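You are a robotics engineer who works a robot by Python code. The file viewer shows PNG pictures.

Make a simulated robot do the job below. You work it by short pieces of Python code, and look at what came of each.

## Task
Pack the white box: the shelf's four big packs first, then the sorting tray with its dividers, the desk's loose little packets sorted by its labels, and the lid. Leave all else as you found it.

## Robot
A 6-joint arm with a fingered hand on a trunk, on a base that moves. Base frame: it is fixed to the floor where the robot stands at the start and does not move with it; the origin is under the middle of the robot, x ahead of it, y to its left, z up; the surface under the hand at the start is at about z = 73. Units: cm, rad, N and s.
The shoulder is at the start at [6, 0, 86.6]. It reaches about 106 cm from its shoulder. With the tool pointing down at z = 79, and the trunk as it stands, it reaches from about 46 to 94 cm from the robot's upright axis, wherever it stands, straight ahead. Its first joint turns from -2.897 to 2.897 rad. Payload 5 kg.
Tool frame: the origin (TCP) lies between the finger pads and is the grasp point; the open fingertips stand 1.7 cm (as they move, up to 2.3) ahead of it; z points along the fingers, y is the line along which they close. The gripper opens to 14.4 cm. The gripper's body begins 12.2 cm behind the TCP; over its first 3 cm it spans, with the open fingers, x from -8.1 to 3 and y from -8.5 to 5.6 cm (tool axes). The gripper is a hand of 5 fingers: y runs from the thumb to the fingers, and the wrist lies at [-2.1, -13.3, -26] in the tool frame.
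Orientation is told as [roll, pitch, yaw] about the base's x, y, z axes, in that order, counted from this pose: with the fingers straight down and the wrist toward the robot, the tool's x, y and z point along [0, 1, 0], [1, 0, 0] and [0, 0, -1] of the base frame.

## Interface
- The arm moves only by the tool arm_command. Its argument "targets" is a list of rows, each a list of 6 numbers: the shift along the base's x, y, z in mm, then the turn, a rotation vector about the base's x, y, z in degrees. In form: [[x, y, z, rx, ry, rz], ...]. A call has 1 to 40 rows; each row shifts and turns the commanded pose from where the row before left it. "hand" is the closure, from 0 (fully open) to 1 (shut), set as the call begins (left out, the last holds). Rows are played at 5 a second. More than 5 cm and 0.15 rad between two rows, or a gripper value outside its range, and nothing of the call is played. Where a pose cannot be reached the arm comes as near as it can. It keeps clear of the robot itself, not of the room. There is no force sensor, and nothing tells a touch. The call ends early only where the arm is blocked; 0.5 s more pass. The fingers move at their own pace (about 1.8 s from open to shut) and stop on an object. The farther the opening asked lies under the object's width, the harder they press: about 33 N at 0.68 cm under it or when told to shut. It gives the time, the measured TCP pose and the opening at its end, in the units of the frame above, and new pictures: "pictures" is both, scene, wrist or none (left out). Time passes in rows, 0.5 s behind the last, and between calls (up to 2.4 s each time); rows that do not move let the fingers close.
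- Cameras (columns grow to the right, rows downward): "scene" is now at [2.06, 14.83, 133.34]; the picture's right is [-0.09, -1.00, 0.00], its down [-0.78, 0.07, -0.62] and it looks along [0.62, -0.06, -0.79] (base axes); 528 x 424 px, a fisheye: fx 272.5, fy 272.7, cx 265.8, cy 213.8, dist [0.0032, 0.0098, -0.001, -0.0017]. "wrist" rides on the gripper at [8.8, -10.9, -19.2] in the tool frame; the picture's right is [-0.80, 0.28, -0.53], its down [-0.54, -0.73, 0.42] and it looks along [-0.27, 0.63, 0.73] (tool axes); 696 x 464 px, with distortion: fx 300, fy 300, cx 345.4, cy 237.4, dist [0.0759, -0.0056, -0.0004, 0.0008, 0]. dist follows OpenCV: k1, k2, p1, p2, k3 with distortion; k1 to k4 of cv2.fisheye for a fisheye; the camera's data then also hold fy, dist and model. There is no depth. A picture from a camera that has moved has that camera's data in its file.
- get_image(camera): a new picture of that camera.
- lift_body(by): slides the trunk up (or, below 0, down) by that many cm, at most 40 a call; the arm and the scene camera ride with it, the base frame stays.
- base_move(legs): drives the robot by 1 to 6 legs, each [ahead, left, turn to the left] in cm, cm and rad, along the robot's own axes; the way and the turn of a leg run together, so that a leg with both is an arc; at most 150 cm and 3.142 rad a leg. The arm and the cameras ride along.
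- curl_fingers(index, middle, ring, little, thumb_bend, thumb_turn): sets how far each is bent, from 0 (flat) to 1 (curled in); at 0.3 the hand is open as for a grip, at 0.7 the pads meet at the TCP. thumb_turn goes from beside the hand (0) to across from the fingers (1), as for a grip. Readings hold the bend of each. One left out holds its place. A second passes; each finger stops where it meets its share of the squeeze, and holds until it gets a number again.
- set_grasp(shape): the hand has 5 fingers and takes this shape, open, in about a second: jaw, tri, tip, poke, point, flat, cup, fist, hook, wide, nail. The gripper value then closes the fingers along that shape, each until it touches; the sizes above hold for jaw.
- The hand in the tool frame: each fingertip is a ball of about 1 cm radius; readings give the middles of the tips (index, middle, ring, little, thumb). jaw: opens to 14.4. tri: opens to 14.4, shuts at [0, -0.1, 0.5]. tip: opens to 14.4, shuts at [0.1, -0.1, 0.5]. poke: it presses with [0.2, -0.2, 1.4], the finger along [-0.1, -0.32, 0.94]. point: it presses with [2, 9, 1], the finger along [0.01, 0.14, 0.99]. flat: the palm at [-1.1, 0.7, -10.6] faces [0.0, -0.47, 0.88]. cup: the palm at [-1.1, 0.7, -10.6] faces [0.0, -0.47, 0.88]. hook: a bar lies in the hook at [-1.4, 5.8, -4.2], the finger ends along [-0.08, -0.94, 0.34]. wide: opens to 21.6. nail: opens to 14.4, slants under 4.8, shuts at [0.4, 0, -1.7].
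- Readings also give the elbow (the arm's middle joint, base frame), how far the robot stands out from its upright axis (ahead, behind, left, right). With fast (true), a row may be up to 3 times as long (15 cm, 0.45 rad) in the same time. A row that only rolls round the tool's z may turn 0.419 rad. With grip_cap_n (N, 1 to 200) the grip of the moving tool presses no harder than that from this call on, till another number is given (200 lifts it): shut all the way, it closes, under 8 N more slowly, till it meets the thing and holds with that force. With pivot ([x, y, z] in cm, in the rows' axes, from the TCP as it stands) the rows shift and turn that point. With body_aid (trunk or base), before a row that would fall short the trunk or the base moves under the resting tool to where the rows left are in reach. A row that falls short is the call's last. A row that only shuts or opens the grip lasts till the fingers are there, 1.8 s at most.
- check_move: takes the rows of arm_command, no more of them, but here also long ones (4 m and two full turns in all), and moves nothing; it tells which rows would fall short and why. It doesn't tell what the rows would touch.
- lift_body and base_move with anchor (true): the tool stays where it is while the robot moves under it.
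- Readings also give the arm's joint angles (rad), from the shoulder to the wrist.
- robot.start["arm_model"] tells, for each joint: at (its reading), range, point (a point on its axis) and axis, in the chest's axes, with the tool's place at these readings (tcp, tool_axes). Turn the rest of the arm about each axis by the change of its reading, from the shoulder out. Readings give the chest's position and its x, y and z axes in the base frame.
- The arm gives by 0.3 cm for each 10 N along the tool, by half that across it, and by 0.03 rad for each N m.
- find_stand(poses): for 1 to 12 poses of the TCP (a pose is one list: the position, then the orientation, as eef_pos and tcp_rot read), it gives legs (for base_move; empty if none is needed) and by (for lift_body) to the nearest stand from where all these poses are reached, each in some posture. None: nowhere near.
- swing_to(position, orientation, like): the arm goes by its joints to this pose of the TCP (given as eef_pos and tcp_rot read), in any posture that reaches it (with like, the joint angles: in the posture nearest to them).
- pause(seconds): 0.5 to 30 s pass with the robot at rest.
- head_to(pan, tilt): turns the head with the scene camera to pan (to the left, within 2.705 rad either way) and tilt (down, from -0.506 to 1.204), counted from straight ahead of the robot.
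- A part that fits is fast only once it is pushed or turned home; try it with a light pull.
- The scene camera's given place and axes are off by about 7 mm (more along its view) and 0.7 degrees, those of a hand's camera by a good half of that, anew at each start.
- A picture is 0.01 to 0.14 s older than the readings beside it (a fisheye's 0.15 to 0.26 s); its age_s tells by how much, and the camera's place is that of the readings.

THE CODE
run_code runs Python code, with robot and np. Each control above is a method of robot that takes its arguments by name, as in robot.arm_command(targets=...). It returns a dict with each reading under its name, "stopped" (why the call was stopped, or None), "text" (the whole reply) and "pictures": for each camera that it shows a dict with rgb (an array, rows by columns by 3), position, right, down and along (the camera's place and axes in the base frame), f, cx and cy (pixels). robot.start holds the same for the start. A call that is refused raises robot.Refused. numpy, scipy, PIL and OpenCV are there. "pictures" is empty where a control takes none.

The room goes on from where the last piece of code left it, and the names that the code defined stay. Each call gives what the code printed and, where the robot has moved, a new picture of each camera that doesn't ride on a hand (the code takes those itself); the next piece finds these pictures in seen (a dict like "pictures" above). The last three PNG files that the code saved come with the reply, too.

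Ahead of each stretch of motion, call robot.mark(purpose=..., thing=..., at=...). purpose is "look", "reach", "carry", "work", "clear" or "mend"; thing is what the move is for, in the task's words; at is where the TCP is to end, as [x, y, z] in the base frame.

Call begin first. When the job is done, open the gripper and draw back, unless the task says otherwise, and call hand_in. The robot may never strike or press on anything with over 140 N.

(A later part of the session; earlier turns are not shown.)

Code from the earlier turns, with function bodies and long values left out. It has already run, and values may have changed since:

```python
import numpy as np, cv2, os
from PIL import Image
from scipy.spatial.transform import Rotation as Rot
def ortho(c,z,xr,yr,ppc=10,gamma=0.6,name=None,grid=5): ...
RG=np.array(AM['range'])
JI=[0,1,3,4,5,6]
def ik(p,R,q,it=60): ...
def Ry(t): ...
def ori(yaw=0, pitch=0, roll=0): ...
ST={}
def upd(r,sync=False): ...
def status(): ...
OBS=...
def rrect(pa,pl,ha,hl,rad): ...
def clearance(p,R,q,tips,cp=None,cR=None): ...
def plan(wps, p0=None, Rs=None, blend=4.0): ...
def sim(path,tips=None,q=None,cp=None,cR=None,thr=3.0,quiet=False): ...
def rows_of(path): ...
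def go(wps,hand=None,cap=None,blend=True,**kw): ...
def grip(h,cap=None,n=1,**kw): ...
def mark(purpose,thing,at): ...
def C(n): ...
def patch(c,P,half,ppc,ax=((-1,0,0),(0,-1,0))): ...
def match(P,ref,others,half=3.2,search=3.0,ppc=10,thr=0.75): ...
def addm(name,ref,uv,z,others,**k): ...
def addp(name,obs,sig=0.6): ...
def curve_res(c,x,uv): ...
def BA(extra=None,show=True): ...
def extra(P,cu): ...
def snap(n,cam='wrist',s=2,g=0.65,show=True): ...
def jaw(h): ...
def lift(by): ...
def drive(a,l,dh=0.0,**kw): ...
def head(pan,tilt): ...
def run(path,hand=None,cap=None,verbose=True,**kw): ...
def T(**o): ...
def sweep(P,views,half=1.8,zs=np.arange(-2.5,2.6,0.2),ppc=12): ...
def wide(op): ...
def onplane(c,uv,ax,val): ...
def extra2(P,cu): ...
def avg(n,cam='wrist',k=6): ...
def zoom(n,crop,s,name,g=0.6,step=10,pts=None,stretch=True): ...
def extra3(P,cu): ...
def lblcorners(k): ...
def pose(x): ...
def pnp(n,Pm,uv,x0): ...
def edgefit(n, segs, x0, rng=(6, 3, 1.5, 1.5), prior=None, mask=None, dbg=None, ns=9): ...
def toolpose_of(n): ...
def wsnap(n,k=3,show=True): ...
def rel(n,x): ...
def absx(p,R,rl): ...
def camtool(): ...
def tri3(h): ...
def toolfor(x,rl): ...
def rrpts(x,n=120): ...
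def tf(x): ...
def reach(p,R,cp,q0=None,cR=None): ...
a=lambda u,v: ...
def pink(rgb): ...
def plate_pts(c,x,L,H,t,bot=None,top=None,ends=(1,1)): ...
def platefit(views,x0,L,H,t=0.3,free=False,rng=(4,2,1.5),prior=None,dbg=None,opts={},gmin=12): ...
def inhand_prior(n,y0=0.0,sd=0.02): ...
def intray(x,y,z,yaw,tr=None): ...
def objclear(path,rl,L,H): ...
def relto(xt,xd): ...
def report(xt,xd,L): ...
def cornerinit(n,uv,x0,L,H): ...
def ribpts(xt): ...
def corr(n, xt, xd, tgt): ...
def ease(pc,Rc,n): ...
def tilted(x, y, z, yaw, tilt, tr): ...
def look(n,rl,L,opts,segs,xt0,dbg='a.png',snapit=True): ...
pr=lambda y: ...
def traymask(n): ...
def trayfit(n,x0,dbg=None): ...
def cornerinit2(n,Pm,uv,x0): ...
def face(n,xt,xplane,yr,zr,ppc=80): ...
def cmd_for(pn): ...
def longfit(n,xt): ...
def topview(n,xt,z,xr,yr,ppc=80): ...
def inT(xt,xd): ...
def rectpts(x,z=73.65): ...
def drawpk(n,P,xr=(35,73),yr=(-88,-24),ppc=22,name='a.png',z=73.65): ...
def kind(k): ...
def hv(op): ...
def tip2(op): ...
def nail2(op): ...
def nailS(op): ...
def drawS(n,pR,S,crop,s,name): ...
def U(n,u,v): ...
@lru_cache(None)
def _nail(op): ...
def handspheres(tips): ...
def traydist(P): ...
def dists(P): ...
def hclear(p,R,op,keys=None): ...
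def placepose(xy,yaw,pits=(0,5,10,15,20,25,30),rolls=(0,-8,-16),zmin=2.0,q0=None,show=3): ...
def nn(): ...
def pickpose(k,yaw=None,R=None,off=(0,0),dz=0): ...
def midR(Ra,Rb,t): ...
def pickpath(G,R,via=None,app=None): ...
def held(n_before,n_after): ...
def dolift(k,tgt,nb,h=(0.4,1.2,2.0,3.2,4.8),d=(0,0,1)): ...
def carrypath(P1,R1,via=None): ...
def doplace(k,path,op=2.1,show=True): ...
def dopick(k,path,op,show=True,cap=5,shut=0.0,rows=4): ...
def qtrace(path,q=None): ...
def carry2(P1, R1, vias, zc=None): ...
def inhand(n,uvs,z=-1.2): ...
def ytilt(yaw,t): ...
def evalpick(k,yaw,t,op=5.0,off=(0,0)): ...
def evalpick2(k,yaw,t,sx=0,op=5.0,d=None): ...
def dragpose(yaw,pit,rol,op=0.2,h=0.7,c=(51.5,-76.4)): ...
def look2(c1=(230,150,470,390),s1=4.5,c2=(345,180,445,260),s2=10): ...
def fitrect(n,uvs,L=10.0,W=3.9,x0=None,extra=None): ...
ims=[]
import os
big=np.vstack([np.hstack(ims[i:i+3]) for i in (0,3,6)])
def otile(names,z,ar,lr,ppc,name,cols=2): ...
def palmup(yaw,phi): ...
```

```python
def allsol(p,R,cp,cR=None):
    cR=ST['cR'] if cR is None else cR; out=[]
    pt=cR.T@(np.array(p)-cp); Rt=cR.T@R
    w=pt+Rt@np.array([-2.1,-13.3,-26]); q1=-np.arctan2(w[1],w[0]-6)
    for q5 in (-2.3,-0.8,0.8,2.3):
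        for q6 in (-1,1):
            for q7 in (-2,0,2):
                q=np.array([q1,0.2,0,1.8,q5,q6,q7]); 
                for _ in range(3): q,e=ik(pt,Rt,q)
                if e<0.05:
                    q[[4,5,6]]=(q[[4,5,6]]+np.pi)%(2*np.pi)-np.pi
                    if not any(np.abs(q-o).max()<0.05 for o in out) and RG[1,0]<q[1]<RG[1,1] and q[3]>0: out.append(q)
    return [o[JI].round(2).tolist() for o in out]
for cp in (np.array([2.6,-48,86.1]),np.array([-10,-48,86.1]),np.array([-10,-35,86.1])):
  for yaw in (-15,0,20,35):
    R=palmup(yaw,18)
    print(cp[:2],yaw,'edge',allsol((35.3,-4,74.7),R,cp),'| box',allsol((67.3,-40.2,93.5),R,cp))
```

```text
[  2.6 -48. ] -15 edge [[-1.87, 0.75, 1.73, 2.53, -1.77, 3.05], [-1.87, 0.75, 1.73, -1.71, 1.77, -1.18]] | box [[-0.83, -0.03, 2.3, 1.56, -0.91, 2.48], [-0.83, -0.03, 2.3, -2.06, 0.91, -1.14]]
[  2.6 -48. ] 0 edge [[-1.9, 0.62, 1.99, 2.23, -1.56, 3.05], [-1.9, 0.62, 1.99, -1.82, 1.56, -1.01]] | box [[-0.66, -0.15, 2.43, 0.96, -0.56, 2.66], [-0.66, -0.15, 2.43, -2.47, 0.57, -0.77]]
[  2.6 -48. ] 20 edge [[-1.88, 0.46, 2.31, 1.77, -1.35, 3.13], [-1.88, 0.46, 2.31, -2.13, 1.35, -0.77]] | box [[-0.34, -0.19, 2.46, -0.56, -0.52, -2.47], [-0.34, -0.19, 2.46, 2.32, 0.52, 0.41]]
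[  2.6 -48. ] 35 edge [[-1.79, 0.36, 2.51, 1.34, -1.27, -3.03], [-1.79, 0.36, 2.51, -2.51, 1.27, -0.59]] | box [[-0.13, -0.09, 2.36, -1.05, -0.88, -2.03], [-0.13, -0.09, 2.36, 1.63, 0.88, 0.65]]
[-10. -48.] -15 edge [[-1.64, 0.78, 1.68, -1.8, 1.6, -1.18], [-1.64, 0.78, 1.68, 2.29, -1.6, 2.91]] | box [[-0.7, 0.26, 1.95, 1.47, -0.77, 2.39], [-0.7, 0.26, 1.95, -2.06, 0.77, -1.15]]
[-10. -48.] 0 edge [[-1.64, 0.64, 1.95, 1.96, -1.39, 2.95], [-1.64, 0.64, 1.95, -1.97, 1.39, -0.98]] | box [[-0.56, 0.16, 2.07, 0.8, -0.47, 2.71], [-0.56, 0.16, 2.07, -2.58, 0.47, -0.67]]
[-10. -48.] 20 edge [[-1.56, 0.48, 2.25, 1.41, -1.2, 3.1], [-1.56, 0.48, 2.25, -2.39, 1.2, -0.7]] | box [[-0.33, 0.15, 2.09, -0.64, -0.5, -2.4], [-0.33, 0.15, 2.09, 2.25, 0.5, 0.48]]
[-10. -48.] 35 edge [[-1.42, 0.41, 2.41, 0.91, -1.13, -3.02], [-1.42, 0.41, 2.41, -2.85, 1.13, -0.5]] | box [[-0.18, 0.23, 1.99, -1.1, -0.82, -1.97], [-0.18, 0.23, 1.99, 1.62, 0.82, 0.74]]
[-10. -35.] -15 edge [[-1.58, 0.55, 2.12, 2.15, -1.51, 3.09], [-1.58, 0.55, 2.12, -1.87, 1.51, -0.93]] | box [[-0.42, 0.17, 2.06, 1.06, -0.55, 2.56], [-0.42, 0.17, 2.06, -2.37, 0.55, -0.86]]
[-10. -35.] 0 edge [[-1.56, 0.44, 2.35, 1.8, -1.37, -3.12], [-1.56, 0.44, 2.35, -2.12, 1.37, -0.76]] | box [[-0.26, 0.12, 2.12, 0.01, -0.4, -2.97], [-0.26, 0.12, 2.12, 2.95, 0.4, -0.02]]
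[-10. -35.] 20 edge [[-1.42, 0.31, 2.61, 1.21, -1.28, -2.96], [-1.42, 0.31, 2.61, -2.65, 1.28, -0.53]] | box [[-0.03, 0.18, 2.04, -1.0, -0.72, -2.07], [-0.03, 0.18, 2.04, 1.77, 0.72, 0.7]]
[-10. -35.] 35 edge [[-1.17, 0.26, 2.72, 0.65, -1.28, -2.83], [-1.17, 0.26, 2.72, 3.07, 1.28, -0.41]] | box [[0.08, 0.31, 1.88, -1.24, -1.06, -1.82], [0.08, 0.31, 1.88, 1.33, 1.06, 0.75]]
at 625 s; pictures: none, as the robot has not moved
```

```python
LID=np.array([78.15,-3.1,74.75,0,0,-2.7])
OBS['brk']=((77,94),(-16.5,-13.5),(97,100.5))
OBS['rack']=((50.5,66.5),(15.3,29),(73,76))
for a0 in (72.5,74.5):
  for yaw in (20,40,55):
    for t in (0,-10):
        R=ytilt(yaw,t); p=np.array([a0,-3.5,76.2]); q,e=reach(p,R,ST['cp'])
        cl=clearance(p+[0,0,1.5],R,q,tri3(0.0)); w=sorted([(round(float(v),1),kk) for kk,v in cl.items() if v<6 and kk[0]!='cart'])[:4]
        print(a0,yaw,t,'e %.2f'%e,q[JI].round(2),w)
```

```text
72.5 20 0 e 0.00 [-0.94  0.68  1.2  -0.49  0.76  0.28] [(4.6, ('ledge', 'palm')), (4.9, ('ledge', 'wrist')), (5.4, ('brk', 'palm'))]
72.5 20 -10 e 0.00 [-1.    0.73  1.12 -0.75  0.91  0.34] [(4.8, ('ledge', 'palm')), (5.9, ('ledge', 'wrist'))]
72.5 40 0 e 0.00 [-0.87  0.69  1.18 -0.06  0.73 -0.39] [(2.9, ('ledge', 'wrist')), (3.1, ('ledge', 'palm')), (3.8, ('sheet1', 'wrist')), (4.0, ('brk', 'palm'))]
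72.5 40 -10 e 0.00 [-0.93  0.68  1.2  -0.37  0.7  -0.17] [(4.1, ('ledge', 'palm')), (5.0, ('ledge', 'wrist'))]
72.5 55 0 e 0.00 [-0.82  0.74  1.1   0.16  0.85 -0.87] [(0.5, ('ledge', 'wrist')), (1.4, ('ledge', 'fore')), (1.6, ('sheet1', 'wrist')), (1.9, ('sheet1', 'fore'))]
72.5 55 -10 e 0.00 [-0.88  0.68  1.2  -0.03  0.7  -0.71] [(3.1, ('ledge', 'palm')), (3.7, ('ledge', 'wrist')), (4.6, ('sheet1', 'wrist')), (5.1, ('ledge', 'fore'))]
74.5 20 0 e 0.00 [-0.92  0.74  1.11 -0.47  0.79  0.23] [(3.2, ('ledge', 'wrist')), (3.3, ('ledge', 'palm')), (4.2, ('brk', 'palm')), (4.3, ('sheet1', 'wrist'))]
74.5 20 -10 e 0.00 [-0.98  0.79  1.03 -0.73  0.94  0.29] [(3.6, ('ledge', 'palm')), (4.1, ('ledge', 'wrist')), (5.6, ('sheet1', 'wrist')), (5.8, ('sheet1', 'palm'))]
74.5 40 0 e 0.00 [-0.85  0.75  1.09 -0.07  0.77 -0.42] [(0.9, ('ledge', 'wrist')), (2.0, ('sheet1', 'wrist')), (2.3, ('ledge', 'fore')), (2.3, ('ledge', 'palm'))]
74.5 40 -10 e 0.00 [-0.92  0.74  1.12 -0.35  0.74 -0.22] [(2.7, ('ledge', 'palm')), (3.2, ('ledge', 'wrist')), (4.3, ('sheet1', 'wrist')), (5.1, ('brk', 'palm'))]
74.5 55 0 e 0.00 [-0.8   0.81  0.99  0.14  0.91 -0.88] [(-1.5, ('ledge', 'wrist')), (-0.6, ('ledge', 'fore')), (-0.2, ('sheet1', 'wrist')), (-0.0, ('sheet1', 'fore'))]
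74.5 55 -10 e 0.00 [-0.86  0.74  1.11 -0.03  0.74 -0.73] [(1.7, ('ledge', 'wrist')), (2.1, ('ledge', 'palm')), (2.7, ('sheet1', 'wrist')), (3.1, ('ledge', 'fore'))]
at 625 s; pictures: none, as the robot has not moved
```

```python
RD=ytilt(45,-5)@Rot.from_euler('x',0,degrees=True).as_matrix()
print((np.array(tri3(0.0))@RD.T).round(2))
H=np.array([71.5,-3.8,79.0])
path=plan([((68,-27,96.5),ori(10,0,0),4.5),((64,-14,92),ytilt(30,-4),4.5),((66.5,-6,83),ytilt(42,-5),4.2),(H,RD,3.0)])
sim(path,tri3(0.0),thr=4.5)
for i,(p,R_) in enumerate(path): print(i,p.round(1),{kk:round(v,1) for kk,v in hclear(p,R_,tri3(0.0),('box','tray','ledge','wall','sheet1')).items()})
```

```text
[[ 4.98  6.61 -0.6 ]
 [ 6.74  4.85 -0.38]
 [ 1.43 -2.81  7.49]
 [ 2.29 -4.1   8.3 ]
 [-5.89 -5.85 -0.3 ]]
rows 14 ikerr 0.00 qend [-0.89  0.64  1.2  -0.12  0.76 -0.46] margin [1.95 1.42 0.98 2.45 1.81 2.55] maxdq 0.13 min|q6| 0.75
   close: [((-0.7, 5), ('ledge', 'f1')), ((-0.6, 5), ('ledge', 'f0')), ((1.1, 5), ('sheet1', 'f1')), ((1.3, 5), ('sheet1', 'f0')), ((1.5, 1), ('box', 'tip4')), ((1.6, 8), ('ledge', 'f3')), ((1.6, 8), ('ledge', 'palm')), ((1.9, 0), ('tray', 'tip1')), ((1.9, 1), ('tray', 'tip4')), ((2.0, 5), ('ledge', 'f2'))]
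0 [ 82.4 -30.7  94.4] {'wall': 2.4, 'ledge': 7.5, 'sheet1': 5.2, 'box': 2.1, 'tray': 1.9}
1 [ 79.  -29.9  94.9] {'wall': 5.7, 'ledge': 6.2, 'sheet1': 7.1, 'box': 1.5, 'tray': 1.9}
2 [ 74.8 -28.8  95.5] {'wall': 9.8, 'ledge': 4.5, 'sheet1': 7.0, 'box': 2.9, 'tray': 3.2}
3 [ 70.7 -27.5  96. ] {'wall': 13.9, 'ledge': 2.7, 'sheet1': 5.3, 'box': 2.7, 'tray': 3.2}
4 [ 67.8 -25.1  95.7] {'wall': 16.8, 'ledge': -0.5, 'sheet1': 2.3, 'box': 2.3, 'tray': 2.8}
5 [ 66.3 -21.4  94.5] {'wall': 18.5, 'ledge': -0.7, 'sheet1': 1.1, 'box': 3.7, 'tray': 3.7}
6 [ 65.  -17.3  93.1] {'wall': 19.9, 'ledge': 0.9, 'sheet1': 2.6, 'box': 6.8, 'tray': 6.9}
7 [ 64.5 -13.8  91.2] {'wall': 20.8, 'ledge': 2.1, 'sheet1': 2.7, 'box': 8.2, 'tray': 8.2}
8 [ 65.  -10.8  88.4] {'wall': 20.6, 'ledge': 1.6, 'sheet1': 3.0, 'box': 10.0, 'tray': 9.8}
9 [65.8 -8.2 85.4] {'wall': 20.1, 'ledge': 2.2, 'sheet1': 4.5, 'box': 11.7, 'tray': 11.5}
10 [67.2 -6.1 82.9] {'wall': 19.0, 'ledge': 3.2, 'sheet1': 5.4, 'box': 13.0, 'tray': 12.9}
11 [69.1 -4.8 80.9] {'wall': 17.2, 'ledge': 3.3, 'sheet1': 5.4, 'box': 12.8, 'tray': 12.7}
12 [70.8 -4.1 79.5] {'wall': 15.5, 'ledge': 3.0, 'sheet1': 5.1, 'box': 12.4, 'tray': 12.2}
13 [71.5 -3.8 79. ] {'wall': 14.9, 'ledge': 2.9, 'sheet1': 5.0, 'box': 12.3, 'tray': 12.1}
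at 625 s; pictures: none, as the robot has not moved
```

```python
H=np.array([70.5,-3.8,79.0])
path=plan([((76,-31,95.6),ori(2,2,5),4.5),((62,-28,95.6),ori(12,0,0),4.5),((59,-15,89),ytilt(30,-4),4.5),((63,-6.5,81.5),ytilt(42,-5),4.2),(H,RD,3.0)])
sim(path,tri3(0.0),thr=4.5)
```

```text
rows 16 ikerr 0.00 qend [-0.9   0.61  1.24 -0.13  0.74 -0.44] margin [1.92 1.45 0.84 2.46 1.81 2.56] maxdq 0.15 min|q6| 0.68
   close: [((1.6, 1), ('box', 'tip4')), ((1.7, 5), ('box', 'tip1')), ((1.8, 5), ('box', 'tip0')), ((2.0, 1), ('tray', 'tip4')), ((2.0, 6), ('tray', 'tip1')), ((2.2, 5), ('tray', 'tip0')), ((2.5, 0), ('wall', 'f0')), ((2.5, 0), ('wall', 'f1')), ((2.6, 0), ('wall', 'tip0')), ((2.6, 0), ('wall', 'tip1'))]
at 625 s; pictures: none, as the robot has not moved
```

```python
path=plan([((76,-31,96.2),ori(2,2,5),4.5),((62,-28,96.2),ori(12,0,0),4.5),((59,-15,89),ytilt(30,-4),4.5),((63,-6.5,81.5),ytilt(42,-5),4.2),(H,RD,3.0)])
mark('reach','lid',(73.2,-3.6,75.8))
run(path,hand=0.0,cap=12,verbose=False)
r=robot.set_grasp(shape='tri'); upd(r); status()
n=nn(); wsnap(n,k=3); s='S'+n[1:]; snap(s,'scene',show=False); zoom(s,(205,95,345,200),10,'a.png'); print(n)
```

```text
t 629.5 stopped None | cmd [70.5 -3.8 79. ] meas-cmd [ 0.03 -0.19 -0.04] fk-cmd [ 0.05 -0.08 -0.14] rot err deg [-0.07  0.09 -0.04]
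  open 14.05 tri bend [0.31, 0.33, 0.95, 0.96, 0.31, 0.97] tips [[1.22, 8.09, 0.5], [-1.35, 7.75, 0.67], [-3.51, -1.02, -7.93], [-5.06, -1.2, -8.86], [0.09, -8.36, 0.31]]
  q [-0.895, 0.611, 0.0, 1.246, -0.127, 0.738, -0.438] chest [  2.7  -47.88  86.17] head 0.001
W207
at 629 s; pictures: scene, W207.png, a.png
```

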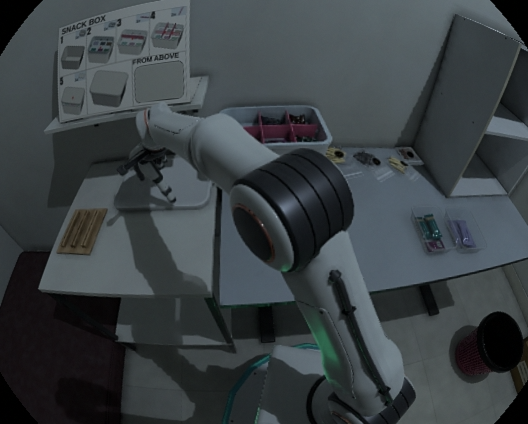

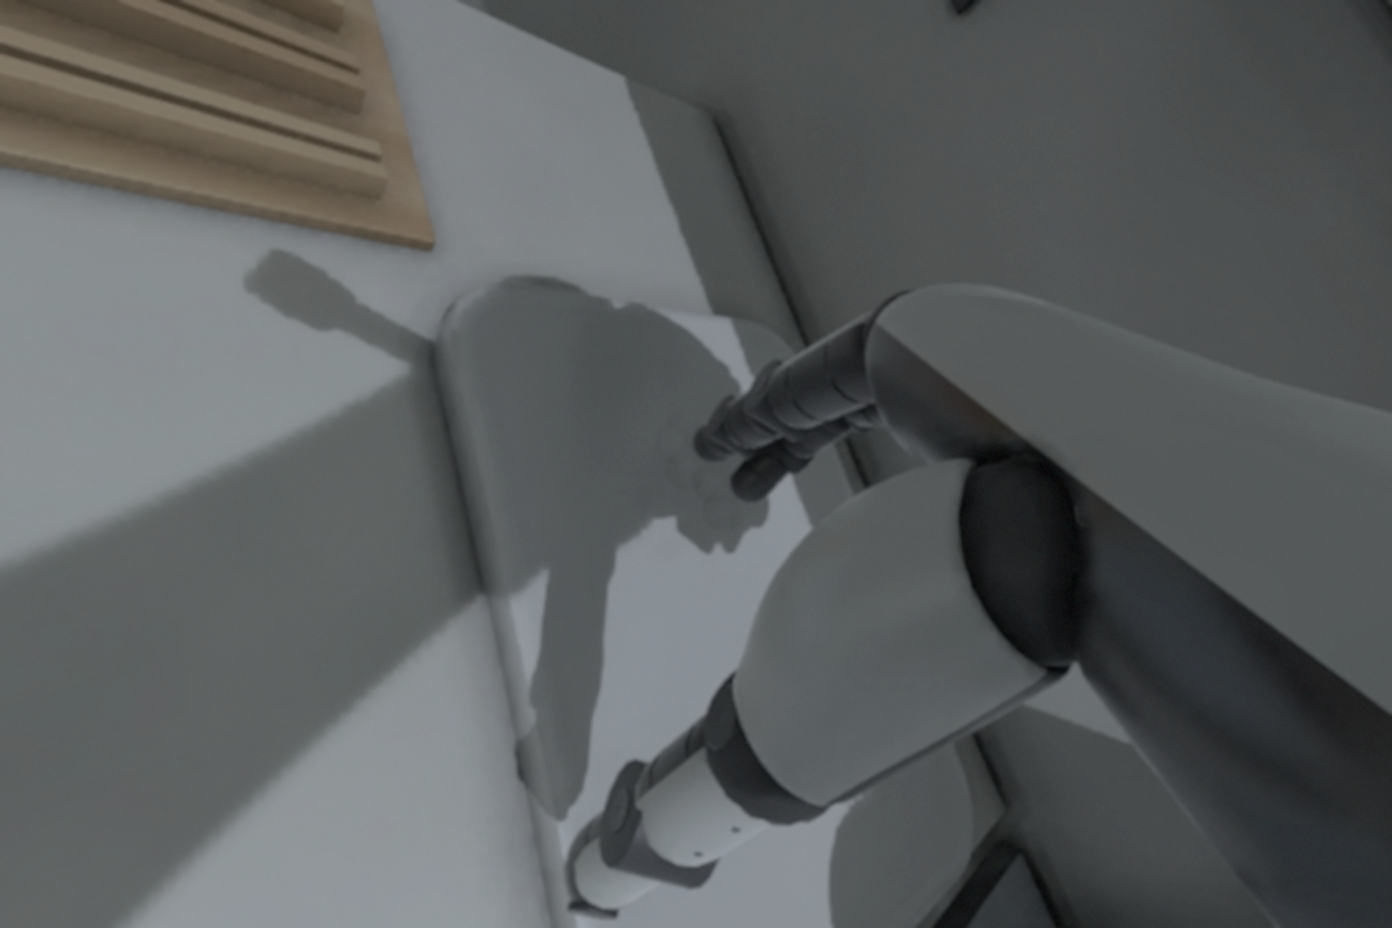

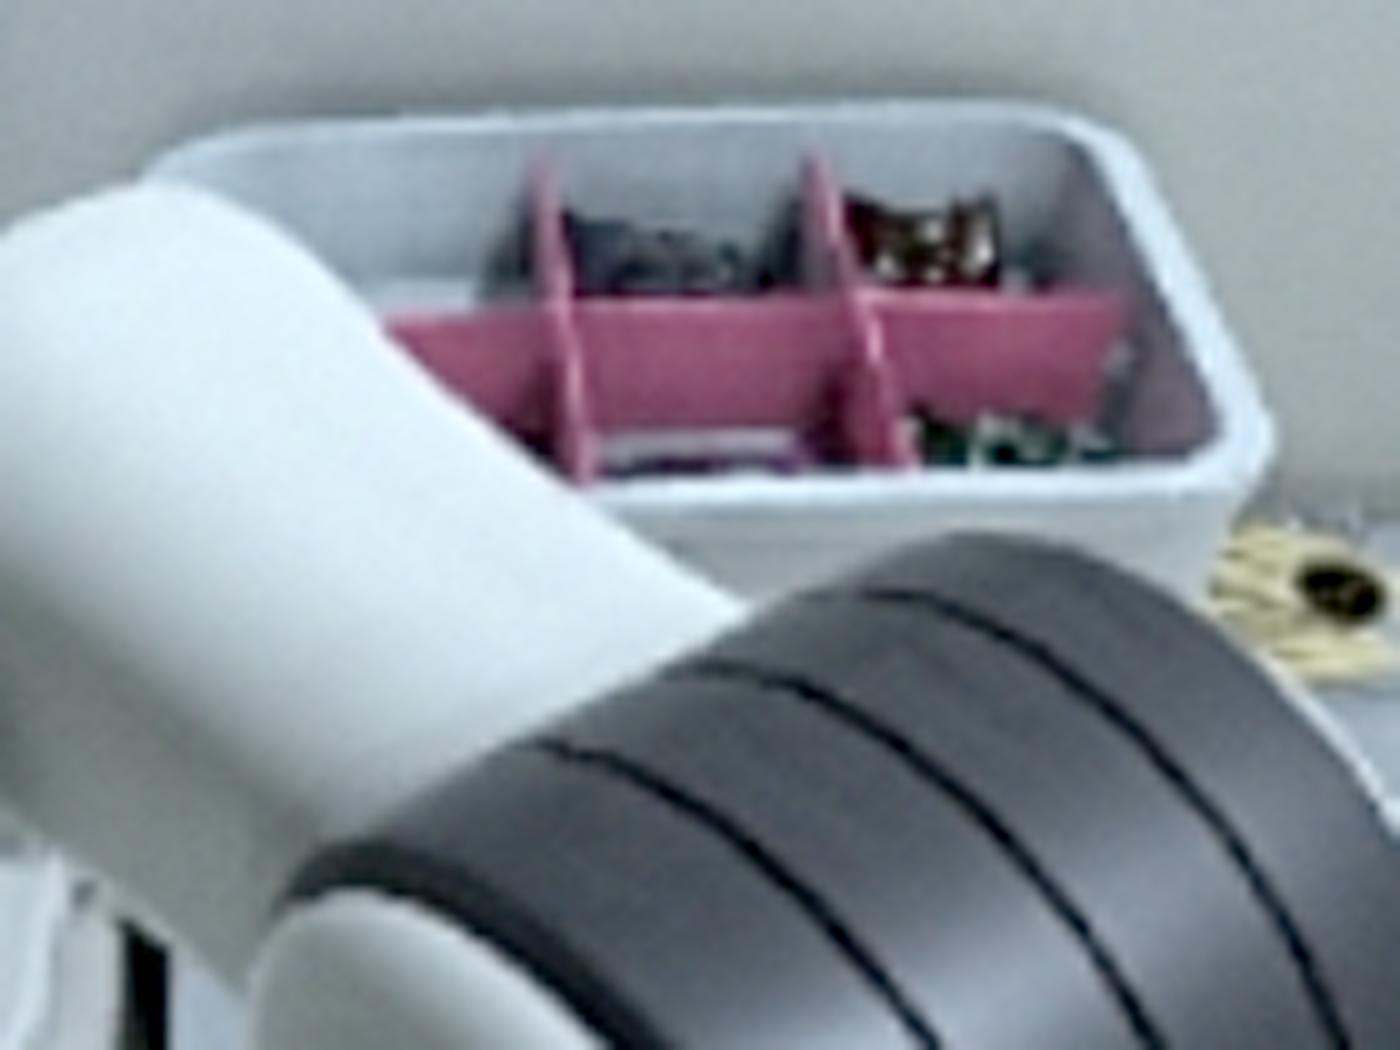

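```python
for nm in ('W207','W111','W50','S127','W206'): print(nm,np.round(C(nm)['position'],1))
otile(['W207','W111','W50','S127'],74.6,(60,96),(-25,18),19,'a.png')
otile(['W207'],72.95,(50,96),(-25,22),25,'b.png',cols=1)
```

```text
W207 [55.6 -4.  96.8]
W111 [ 68.6 -20.9 107.7]
W50 [ 37.2   0.6 102.9]
S127 [  9.6 -32.2 133.4]
W206 [ 72.5 -24.8 113.5]
at 629 s; pictures: a.png, b.png
```

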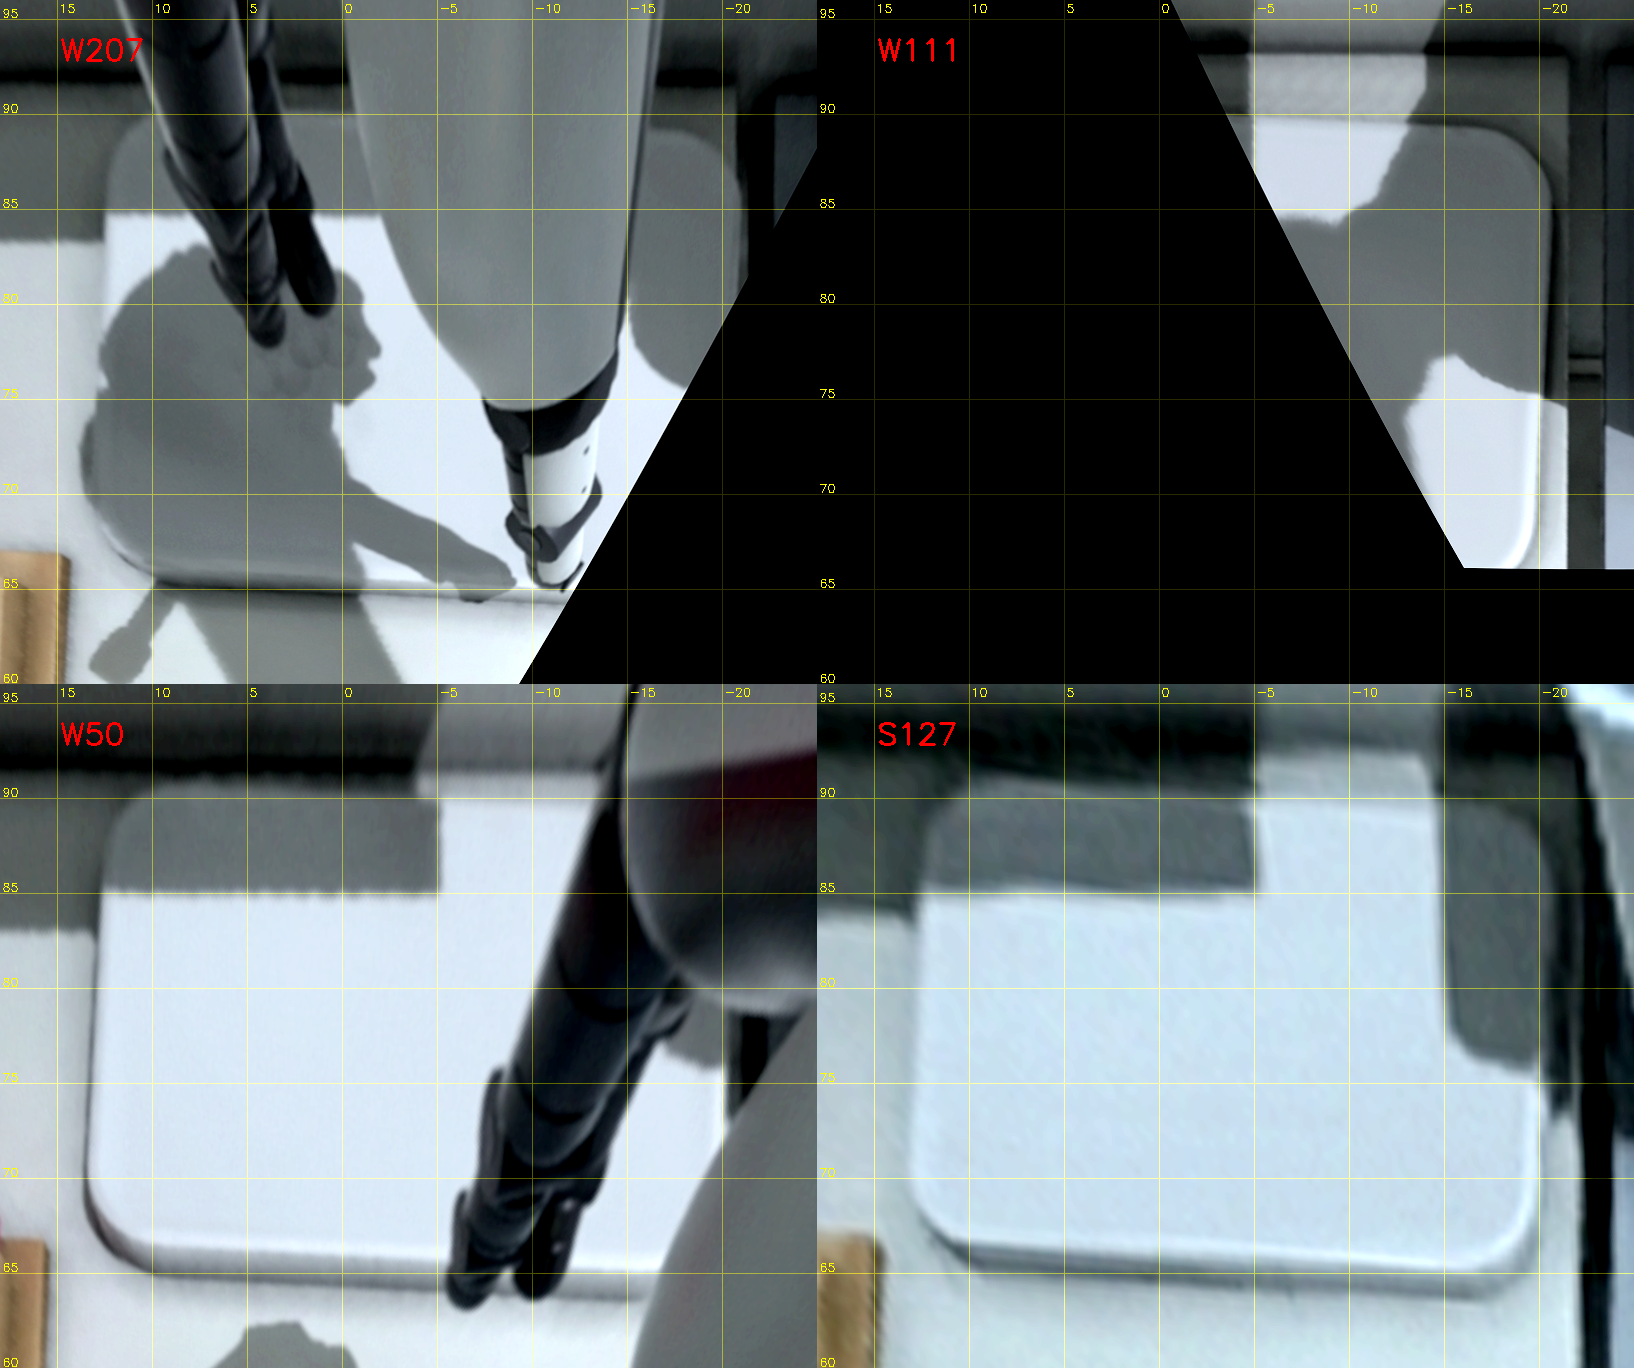

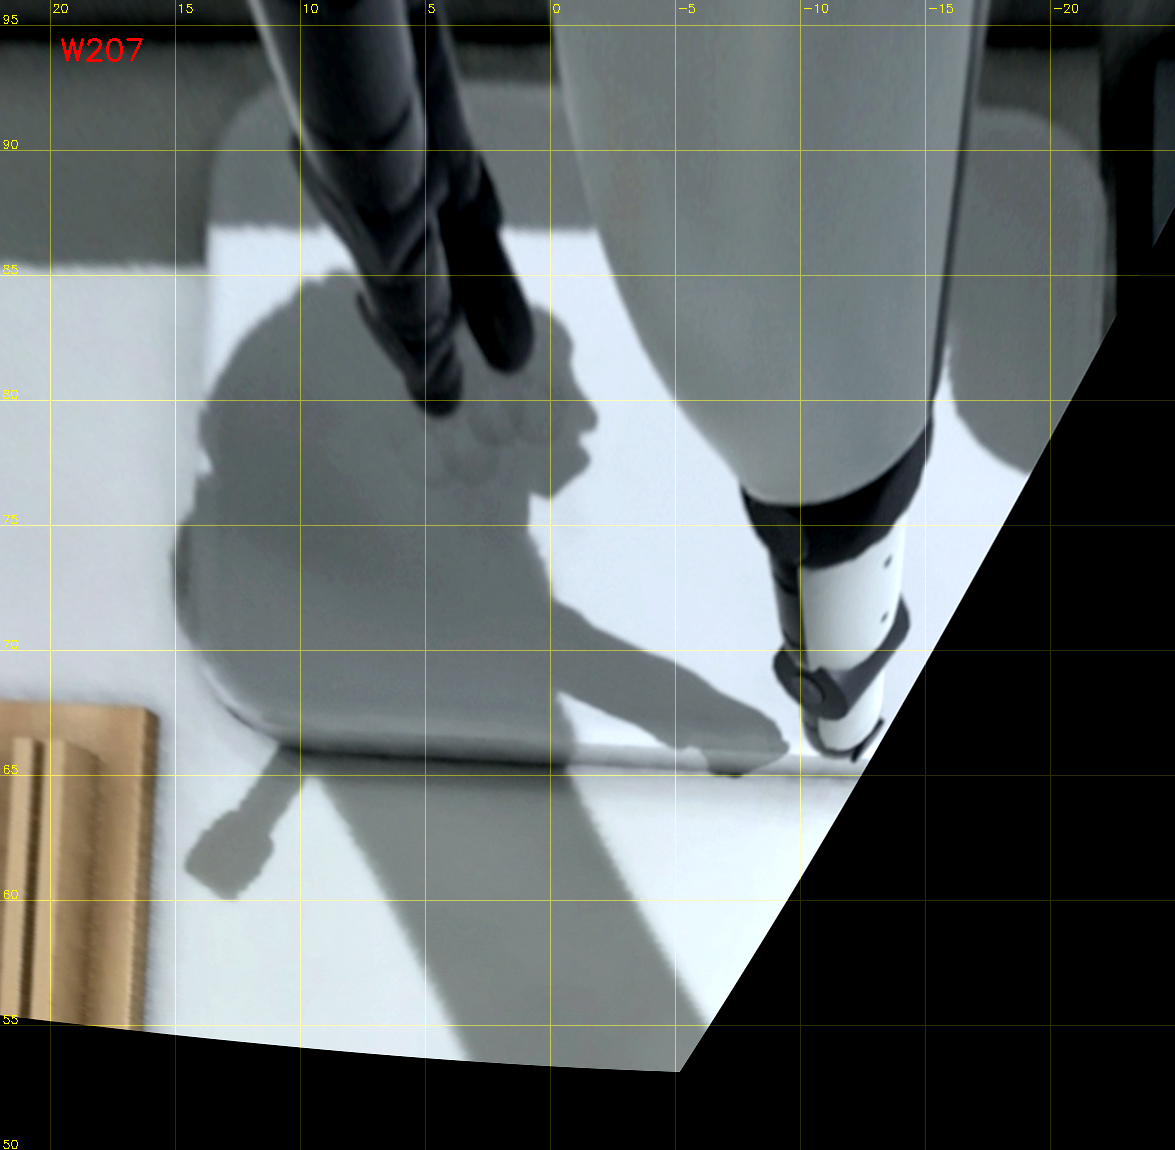

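```python
Pp=np.array([73.2,-3.8,75.65])
path=plan([((72.9,-3.8,77.2),RD,2.0),(Pp,RD,0.6)]); sim(path,tri3(0.0))
mark('reach','lid',Pp); run(path,verbose=True)
n0=nn(); wsnap(n0,k=1,show=False)
PE=Pp+[-34.5,0,0]; mark('work','lid',PE)
path=[(Pp+[-d,0,0],RD) for d in (0.4,1.2,2.4,4.0,5.2,6.0)]
run(path); n=nn(); wsnap(n,k=1,show=False); print(n0,n)
otile([n0,n],74.6,(52,96),(-25,18),17,'a.png')
```

```text
rows 6 ikerr 0.00 qend [-0.87  0.7   1.17 -0.09  0.71 -0.47] margin [1.97 1.35 1.14 2.74 2.12 2.53] maxdq 0.04 min|q6| 0.71
   close: [((1.1, 5), ('cart', 'tip0')), ((1.4, 5), ('cart', 'tip1')), ((1.4, 5), ('cart', 'tip4')), ((2.6, 5), ('cart', 'f0')), ((2.8, 5), ('cart', 'f1')), ((2.9, 5), ('cart', 'th'))]
t 631.2 stopped None | cmd [73.2  -3.8  75.65] meas-cmd [0.19 0.13 0.52] fk-cmd [0.11 0.14 0.54] rot err deg [ 0.54 -0.84  0.08]
  open 14.1 tri bend [0.31, 0.31, 0.95, 0.96, 0.3, 0.97] tips [[1.29, 8.2, 0.49], [-1.17, 8.13, 0.49], [-3.51, -1.02, -7.93], [-5.06, -1.2, -8.86], [0.09, -8.36, 0.31]]
  q [-0.873, 0.696, 0.0, 1.183, -0.084, 0.693, -0.469] chest [  2.64 -47.9   86.18] head 0.001
t 632.9 stopped None | cmd [67.2  -3.8  75.65] meas-cmd [0.46 0.06 0.59] fk-cmd [0.42 0.06 0.64] rot err deg [ 0.38 -1.    0.02]
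  open 14.01 tri bend [0.31, 0.3, 0.95, 0.96, 0.27, 0.97] tips [[1.27, 8.2, 0.5], [-1.19, 8.25, 0.49], [-3.51, -1.02, -7.93], [-5.06, -1.2, -8.86], [0.07, -8.42, 0.31]]
  q [-0.925, 0.548, 0.0, 1.417, -0.113, 0.585, -0.354] chest [  2.66 -47.9   86.17] head 0.001
W208 W209
at 633 s; pictures: scene, a.png
```

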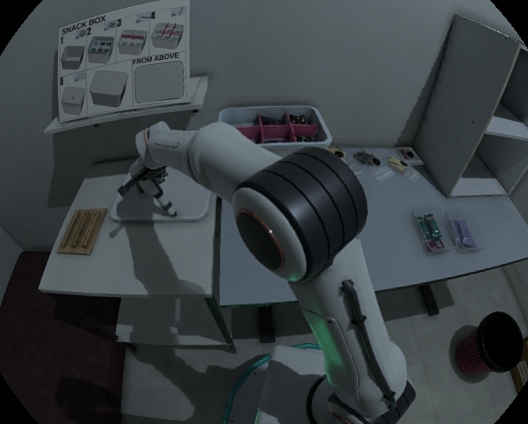

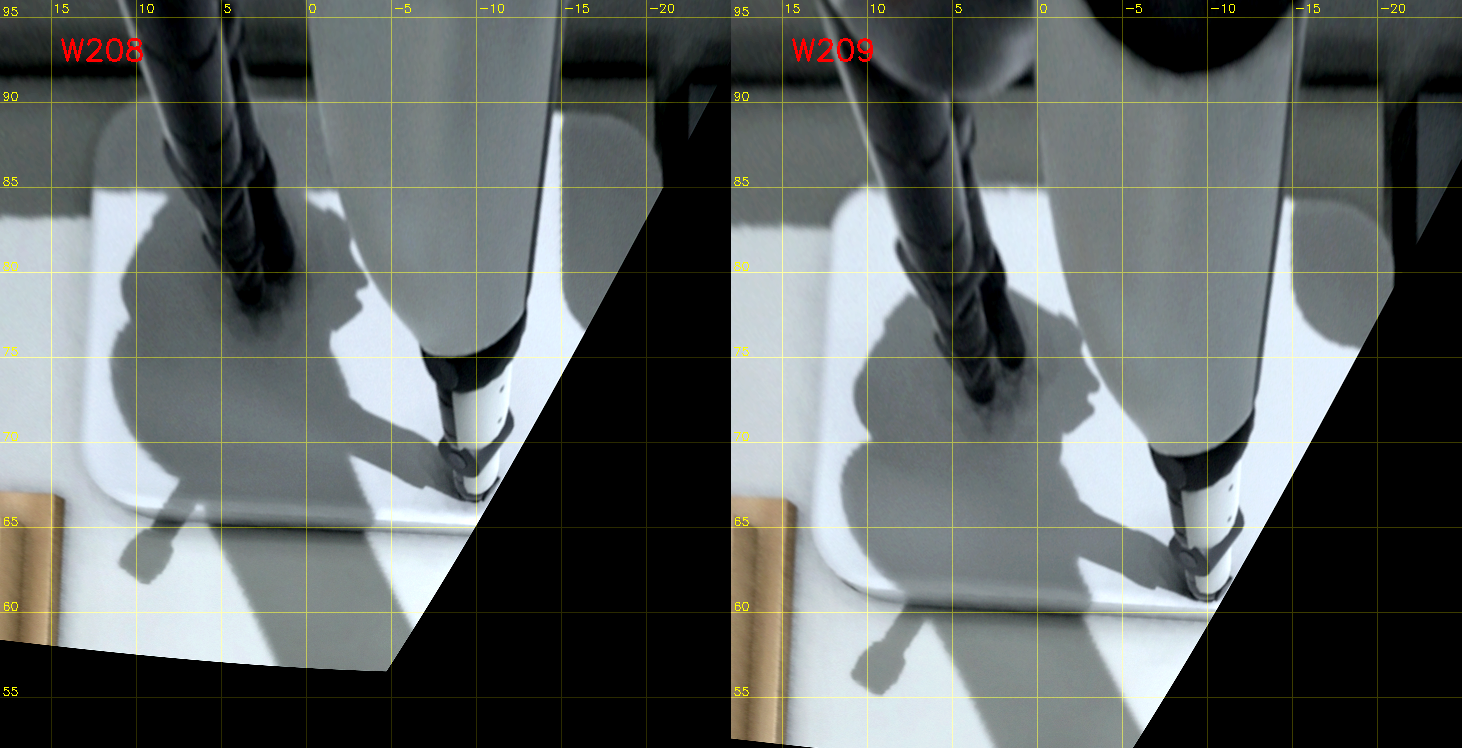

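```python
p0=ST['pc'].copy(); RD2=Rot.from_euler('z',2.5,degrees=True).as_matrix()@RD
path=plan([(p0+[-22,0,0.1],RD2,3.0)]); sim(path,tri3(0.0))
run(path); n=nn(); wsnap(n,k=1,show=False); print(n)
otile([n],74.6,(28,72),(-27,20),20,'a.png',cols=1)
```

```text
rows 10 ikerr 0.00 qend [-1.2   0.14  2.   -0.44  0.44  0.22] margin [1.66 1.51 0.57 2.42 2.27 2.65] maxdq 0.09 min|q6| 0.44
   close: [((1.2, 4), ('cart', 'tip0')), ((1.4, 2), ('cart', 'tip1')), ((1.5, 4), ('cart', 'tip4')), ((2.6, 2), ('cart', 'f0')), ((2.8, 1), ('cart', 'f1')), ((3.0, 4), ('cart', 'th'))]
t 635.4 stopped None | cmd [45.2  -3.8  75.75] meas-cmd [0.42 0.15 0.38] fk-cmd [0.26 0.22 0.48] rot err deg [ 0.95 -1.16  0.04]
  open 13.79 tri bend [0.31, 0.29, 0.95, 0.96, 0.0, 0.97] tips [[1.27, 8.2, 0.5], [-1.14, 8.37, 0.5], [-3.51, -1.02, -7.93], [-5.06, -1.2, -8.86], [0.05, -8.67, 0.01]]
  q [-1.206, 0.133, 0.0, 2.007, -0.476, 0.412, 0.258] chest [  2.56 -47.92  86.27] head 0.001
W210
at 635 s; pictures: scene, a.png
```

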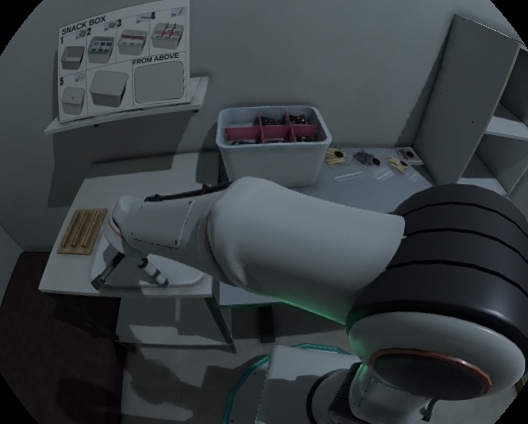

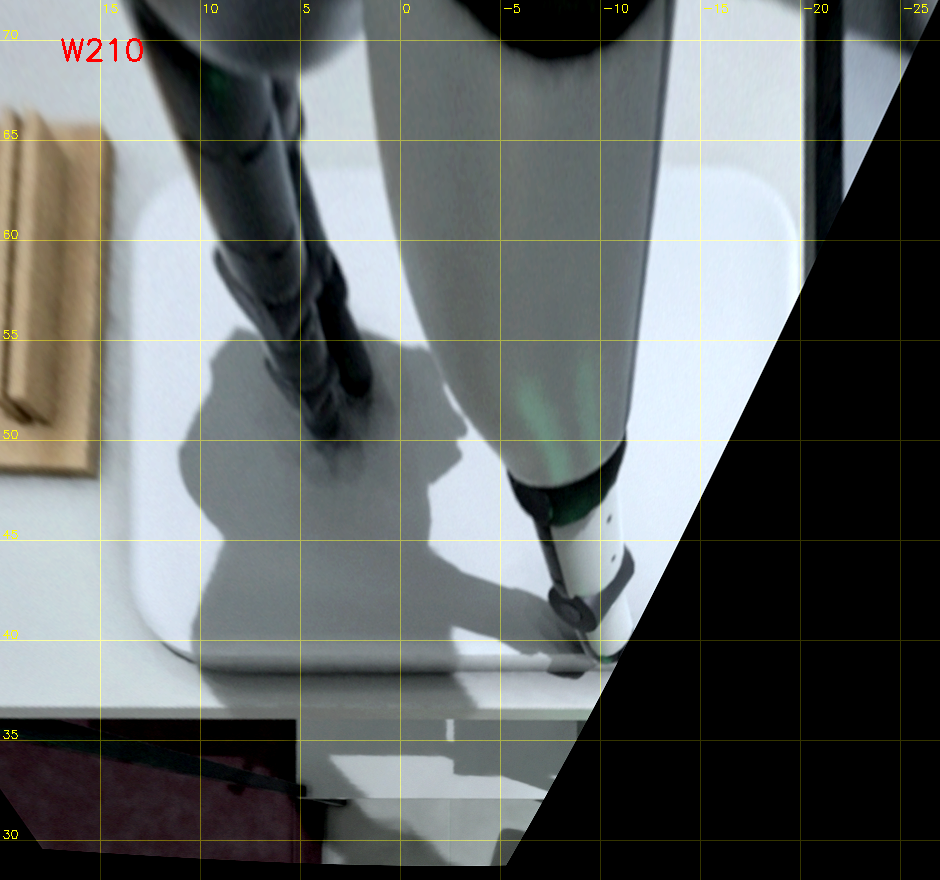

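```python
p0=ST['pc'].copy()
path=plan([(p0+[-8.2,0,0.08],RD2,2.2)]); sim(path,tri3(0.0))
run(path); n=nn(); wsnap(n,k=2,show=False); print(n)
otile([n],74.6,(22,66),(-27,20),20,'a.png',cols=1)
s='S'+n[1:]; snap(s,'scene',show=False); zoom(s,(30,190,270,360),5,'b.png')
```

```text
rows 6 ikerr 0.00 qend [-1.36  0.03  2.14 -0.67  0.48  0.54] margin [1.5  1.49 0.43 2.19 2.38 2.46] maxdq 0.08 min|q6| 0.41
   close: [((1.3, 2), ('cart', 'tip0')), ((1.5, 1), ('cart', 'tip1')), ((1.6, 1), ('cart', 'tip4')), ((2.7, 1), ('cart', 'f0')), ((2.9, 0), ('cart', 'f1'))]
t 637.0 stopped None | cmd [37.   -3.8  75.83] meas-cmd [0.33 0.17 0.3 ] fk-cmd [0.18 0.14 0.43] rot err deg [ 0.7  -1.01  0.1 ]
  open 13.74 tri bend [0.31, 0.3, 0.95, 0.96, 0.32, 0.97] tips [[1.27, 8.2, 0.5], [-1.18, 8.16, 0.6], [-3.51, -1.02, -7.93], [-5.06, -1.2, -8.86], [-0.04, -8.26, 0.26]]
  q [-1.365, 0.016, 0.0, 2.142, -0.71, 0.471, 0.574] chest [  2.55 -47.92  86.27] head 0.001
W211
at 638 s; pictures: scene, a.png, b.png
```

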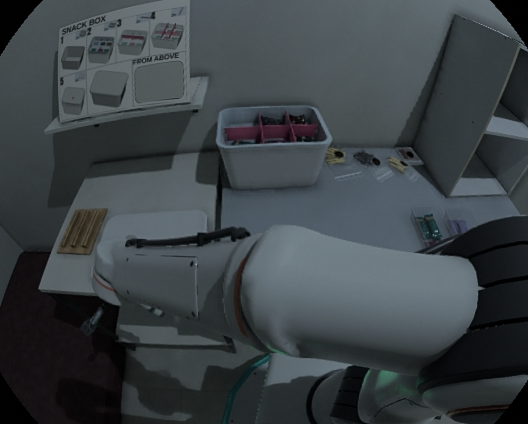

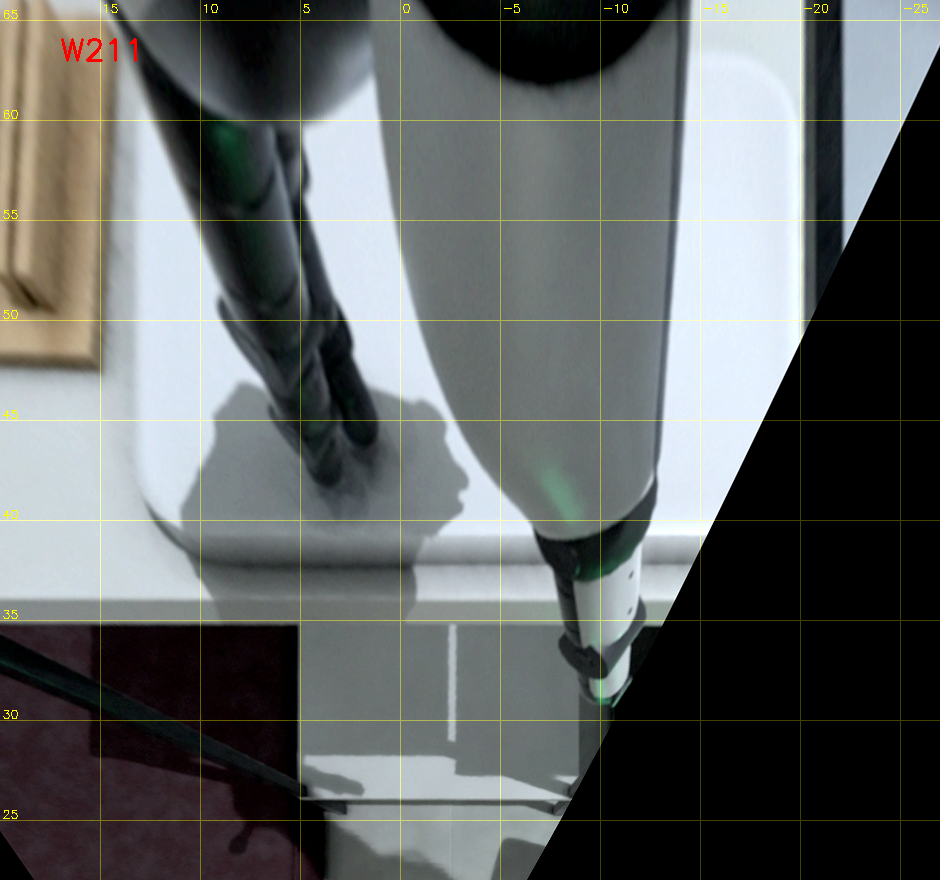

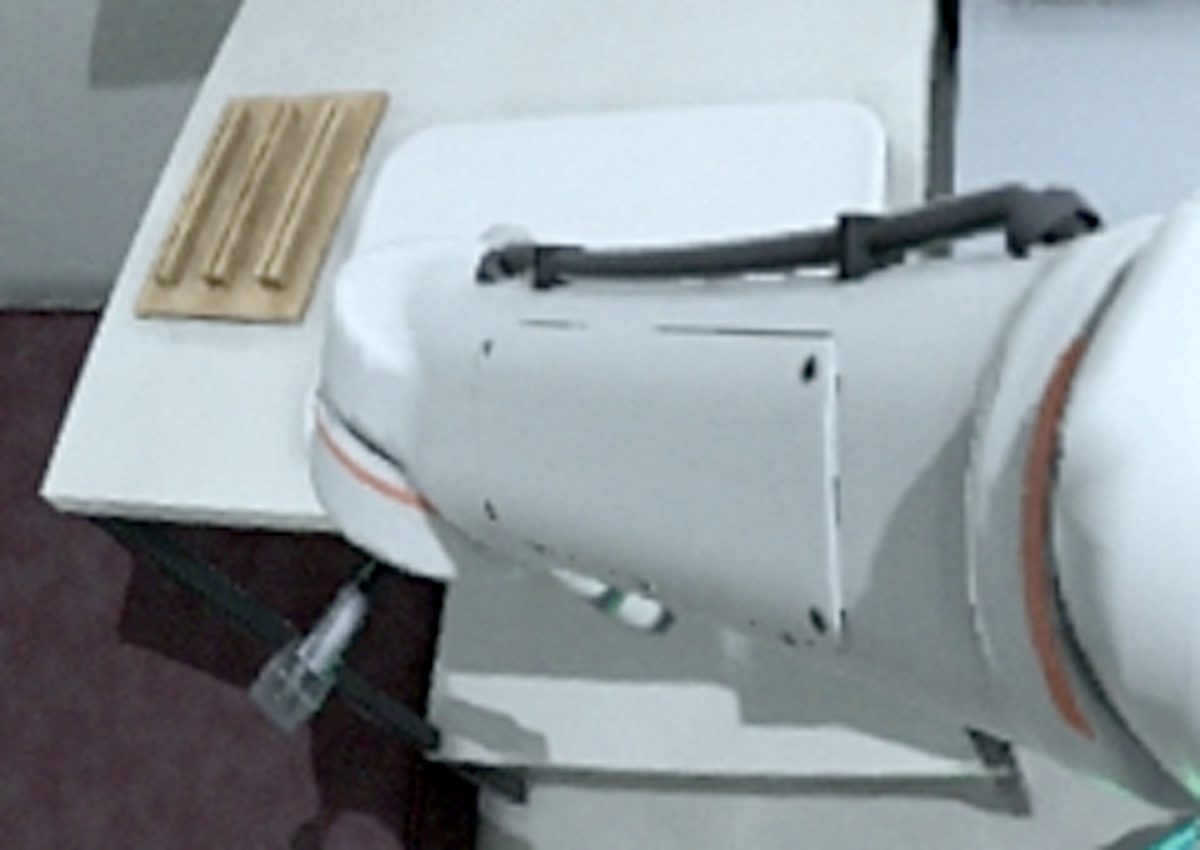

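```python
for ang in (7,-7):
    RH=RD2@Rot.from_euler('x',ang,degrees=True).as_matrix(); print(ang,(np.array(tri3(0.0))@RH.T)[[0,1,4]].round(2).tolist())
RH=RD2@Rot.from_euler('x',7,degrees=True).as_matrix(); w=np.array(tri3(0.0))@RH.T
if w[0,2]>w[4,2]: RH=RD2@Rot.from_euler('x',-7,degrees=True).as_matrix(); w=np.array(tri3(0.0))@RH.T
Ph=np.array([65.7,-3.4,74.3])-w[0]; print(Ph,Ph+w[[0,1,4]])
p0=ST['pc'].copy()
path=plan([(p0+[1,-0.3,2.2],RD2,2.2),(Ph+[0.2,0,3.0],RH,4.2),(Ph,RH,1.2)]); q=sim(path,tri3(0.0),thr=5)
for p,R_ in path: print((p+np.array(tri3(0.0))@R_.T)[[0,4]].round(1).tolist())
```

```text
7 [[4.67, 6.68, -1.59], [6.51, 4.99, -1.38], [-5.67, -6.03, 0.71]]
-7 [[4.63, 6.88, 0.4], [6.46, 5.2, 0.61], [-5.49, -6.09, -1.31]]
[ 61.03 -10.08  75.89] [[ 65.7   -3.4   74.3 ]
 [ 67.54  -5.08  74.52]
 [ 55.35 -16.1   76.6 ]]
rows 12 ikerr 0.00 qend [-0.9   0.4   1.62 -0.12  0.7  -0.46] margin [1.5  1.48 0.42 2.15 2.11 2.43] maxdq 0.18 min|q6| 0.47
   close: [((0.4, 11), ('cart', 'tip0')), ((0.6, 11), ('cart', 'tip1')), ((1.8, 11), ('cart', 'f0')), ((2.0, 11), ('cart', 'f1')), ((2.7, 11), ('cart', 'tip4')), ((4.2, 11), ('cart', 'th'))]
[[41.9, 3.0, 75.8], [31.6, -10.0, 76.1]]
[[43.1, 2.6, 76.8], [32.8, -10.3, 77.1]]
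[[45.9, 1.9, 77.4], [35.6, -11.0, 78.0]]
[[49.6, 0.9, 77.4], [39.3, -12.0, 78.3]]
[[53.4, -0.1, 77.4], [43.0, -12.9, 78.6]]
[[57.1, -1.1, 77.3], [46.8, -13.9, 78.9]]
[[60.9, -2.1, 77.3], [50.6, -14.8, 79.2]]
[[64.2, -2.9, 77.2], [53.8, -15.7, 79.3]]
[[65.7, -3.4, 76.5], [55.4, -16.1, 78.8]]
[[65.8, -3.4, 75.4], [55.4, -16.1, 77.7]]
[[65.7, -3.4, 74.6], [55.4, -16.1, 76.9]]
[[65.7, -3.4, 74.3], [55.4, -16.1, 76.6]]
at 638 s; pictures: none, as the robot has not moved
```

```python
Ph=Ph+[0.1,0,-0.08]
path=plan([(p0+[1,-0.3,2.2],RD2,2.2),(Ph+[0.3,0,3.0],RH,4.2),(Ph,RH,1.2)])
mark('mend','lid',Ph); run(path)
n0=nn(); wsnap(n0,k=1,show=False)
PE=Ph+[-9.3,0,0]; mark('work','lid',PE)
run(plan([(Ph+[-1.2,0,0],RH,0.8),(PE,RH,1.8)])); n=nn(); wsnap(n,k=2,show=False); print(n0,n)
otile([n0,n],74.6,(26,70),(-27,20),17,'a.png')
```

```text
t 641.4 stopped None | cmd [ 61.13 -10.08  75.81] meas-cmd [ 0.13 -0.02 -0.01] fk-cmd [ 0.15 -0.08  0.02] rot err deg [0.02 0.05 0.19]
  open 13.69 tri bend [0.31, 0.3, 0.95, 0.96, 0.32, 0.97] tips [[1.27, 8.2, 0.5], [-1.28, 8.23, 0.47], [-3.51, -1.02, -7.93], [-5.06, -1.2, -8.86], [-0.04, -8.26, 0.26]]
  q [-0.902, 0.398, 0.0, 1.613, -0.117, 0.7, -0.464] chest [  2.74 -47.97  86.29] head 0.001
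t 644.3 stopped None | cmd [ 51.83 -10.08  75.81] meas-cmd [ 0.2  -0.12 -0.07] fk-cmd [ 0.23 -0.06  0.03] rot err deg [0.02 0.05 0.19]
  open 13.7 tri bend [0.3, 0.3, 0.95, 0.96, 0.32, 0.97] tips [[1.21, 8.23, 0.35], [-1.28, 8.23, 0.47], [-3.51, -1.02, -7.93], [-5.06, -1.2, -8.86], [-0.04, -8.26, 0.26]]
  q [-1.011, 0.209, 0.0, 1.873, -0.195, 0.614, -0.264] chest [  2.7  -47.98  86.29] head 0.001
W212 W213
at 645 s; pictures: scene, a.png
```

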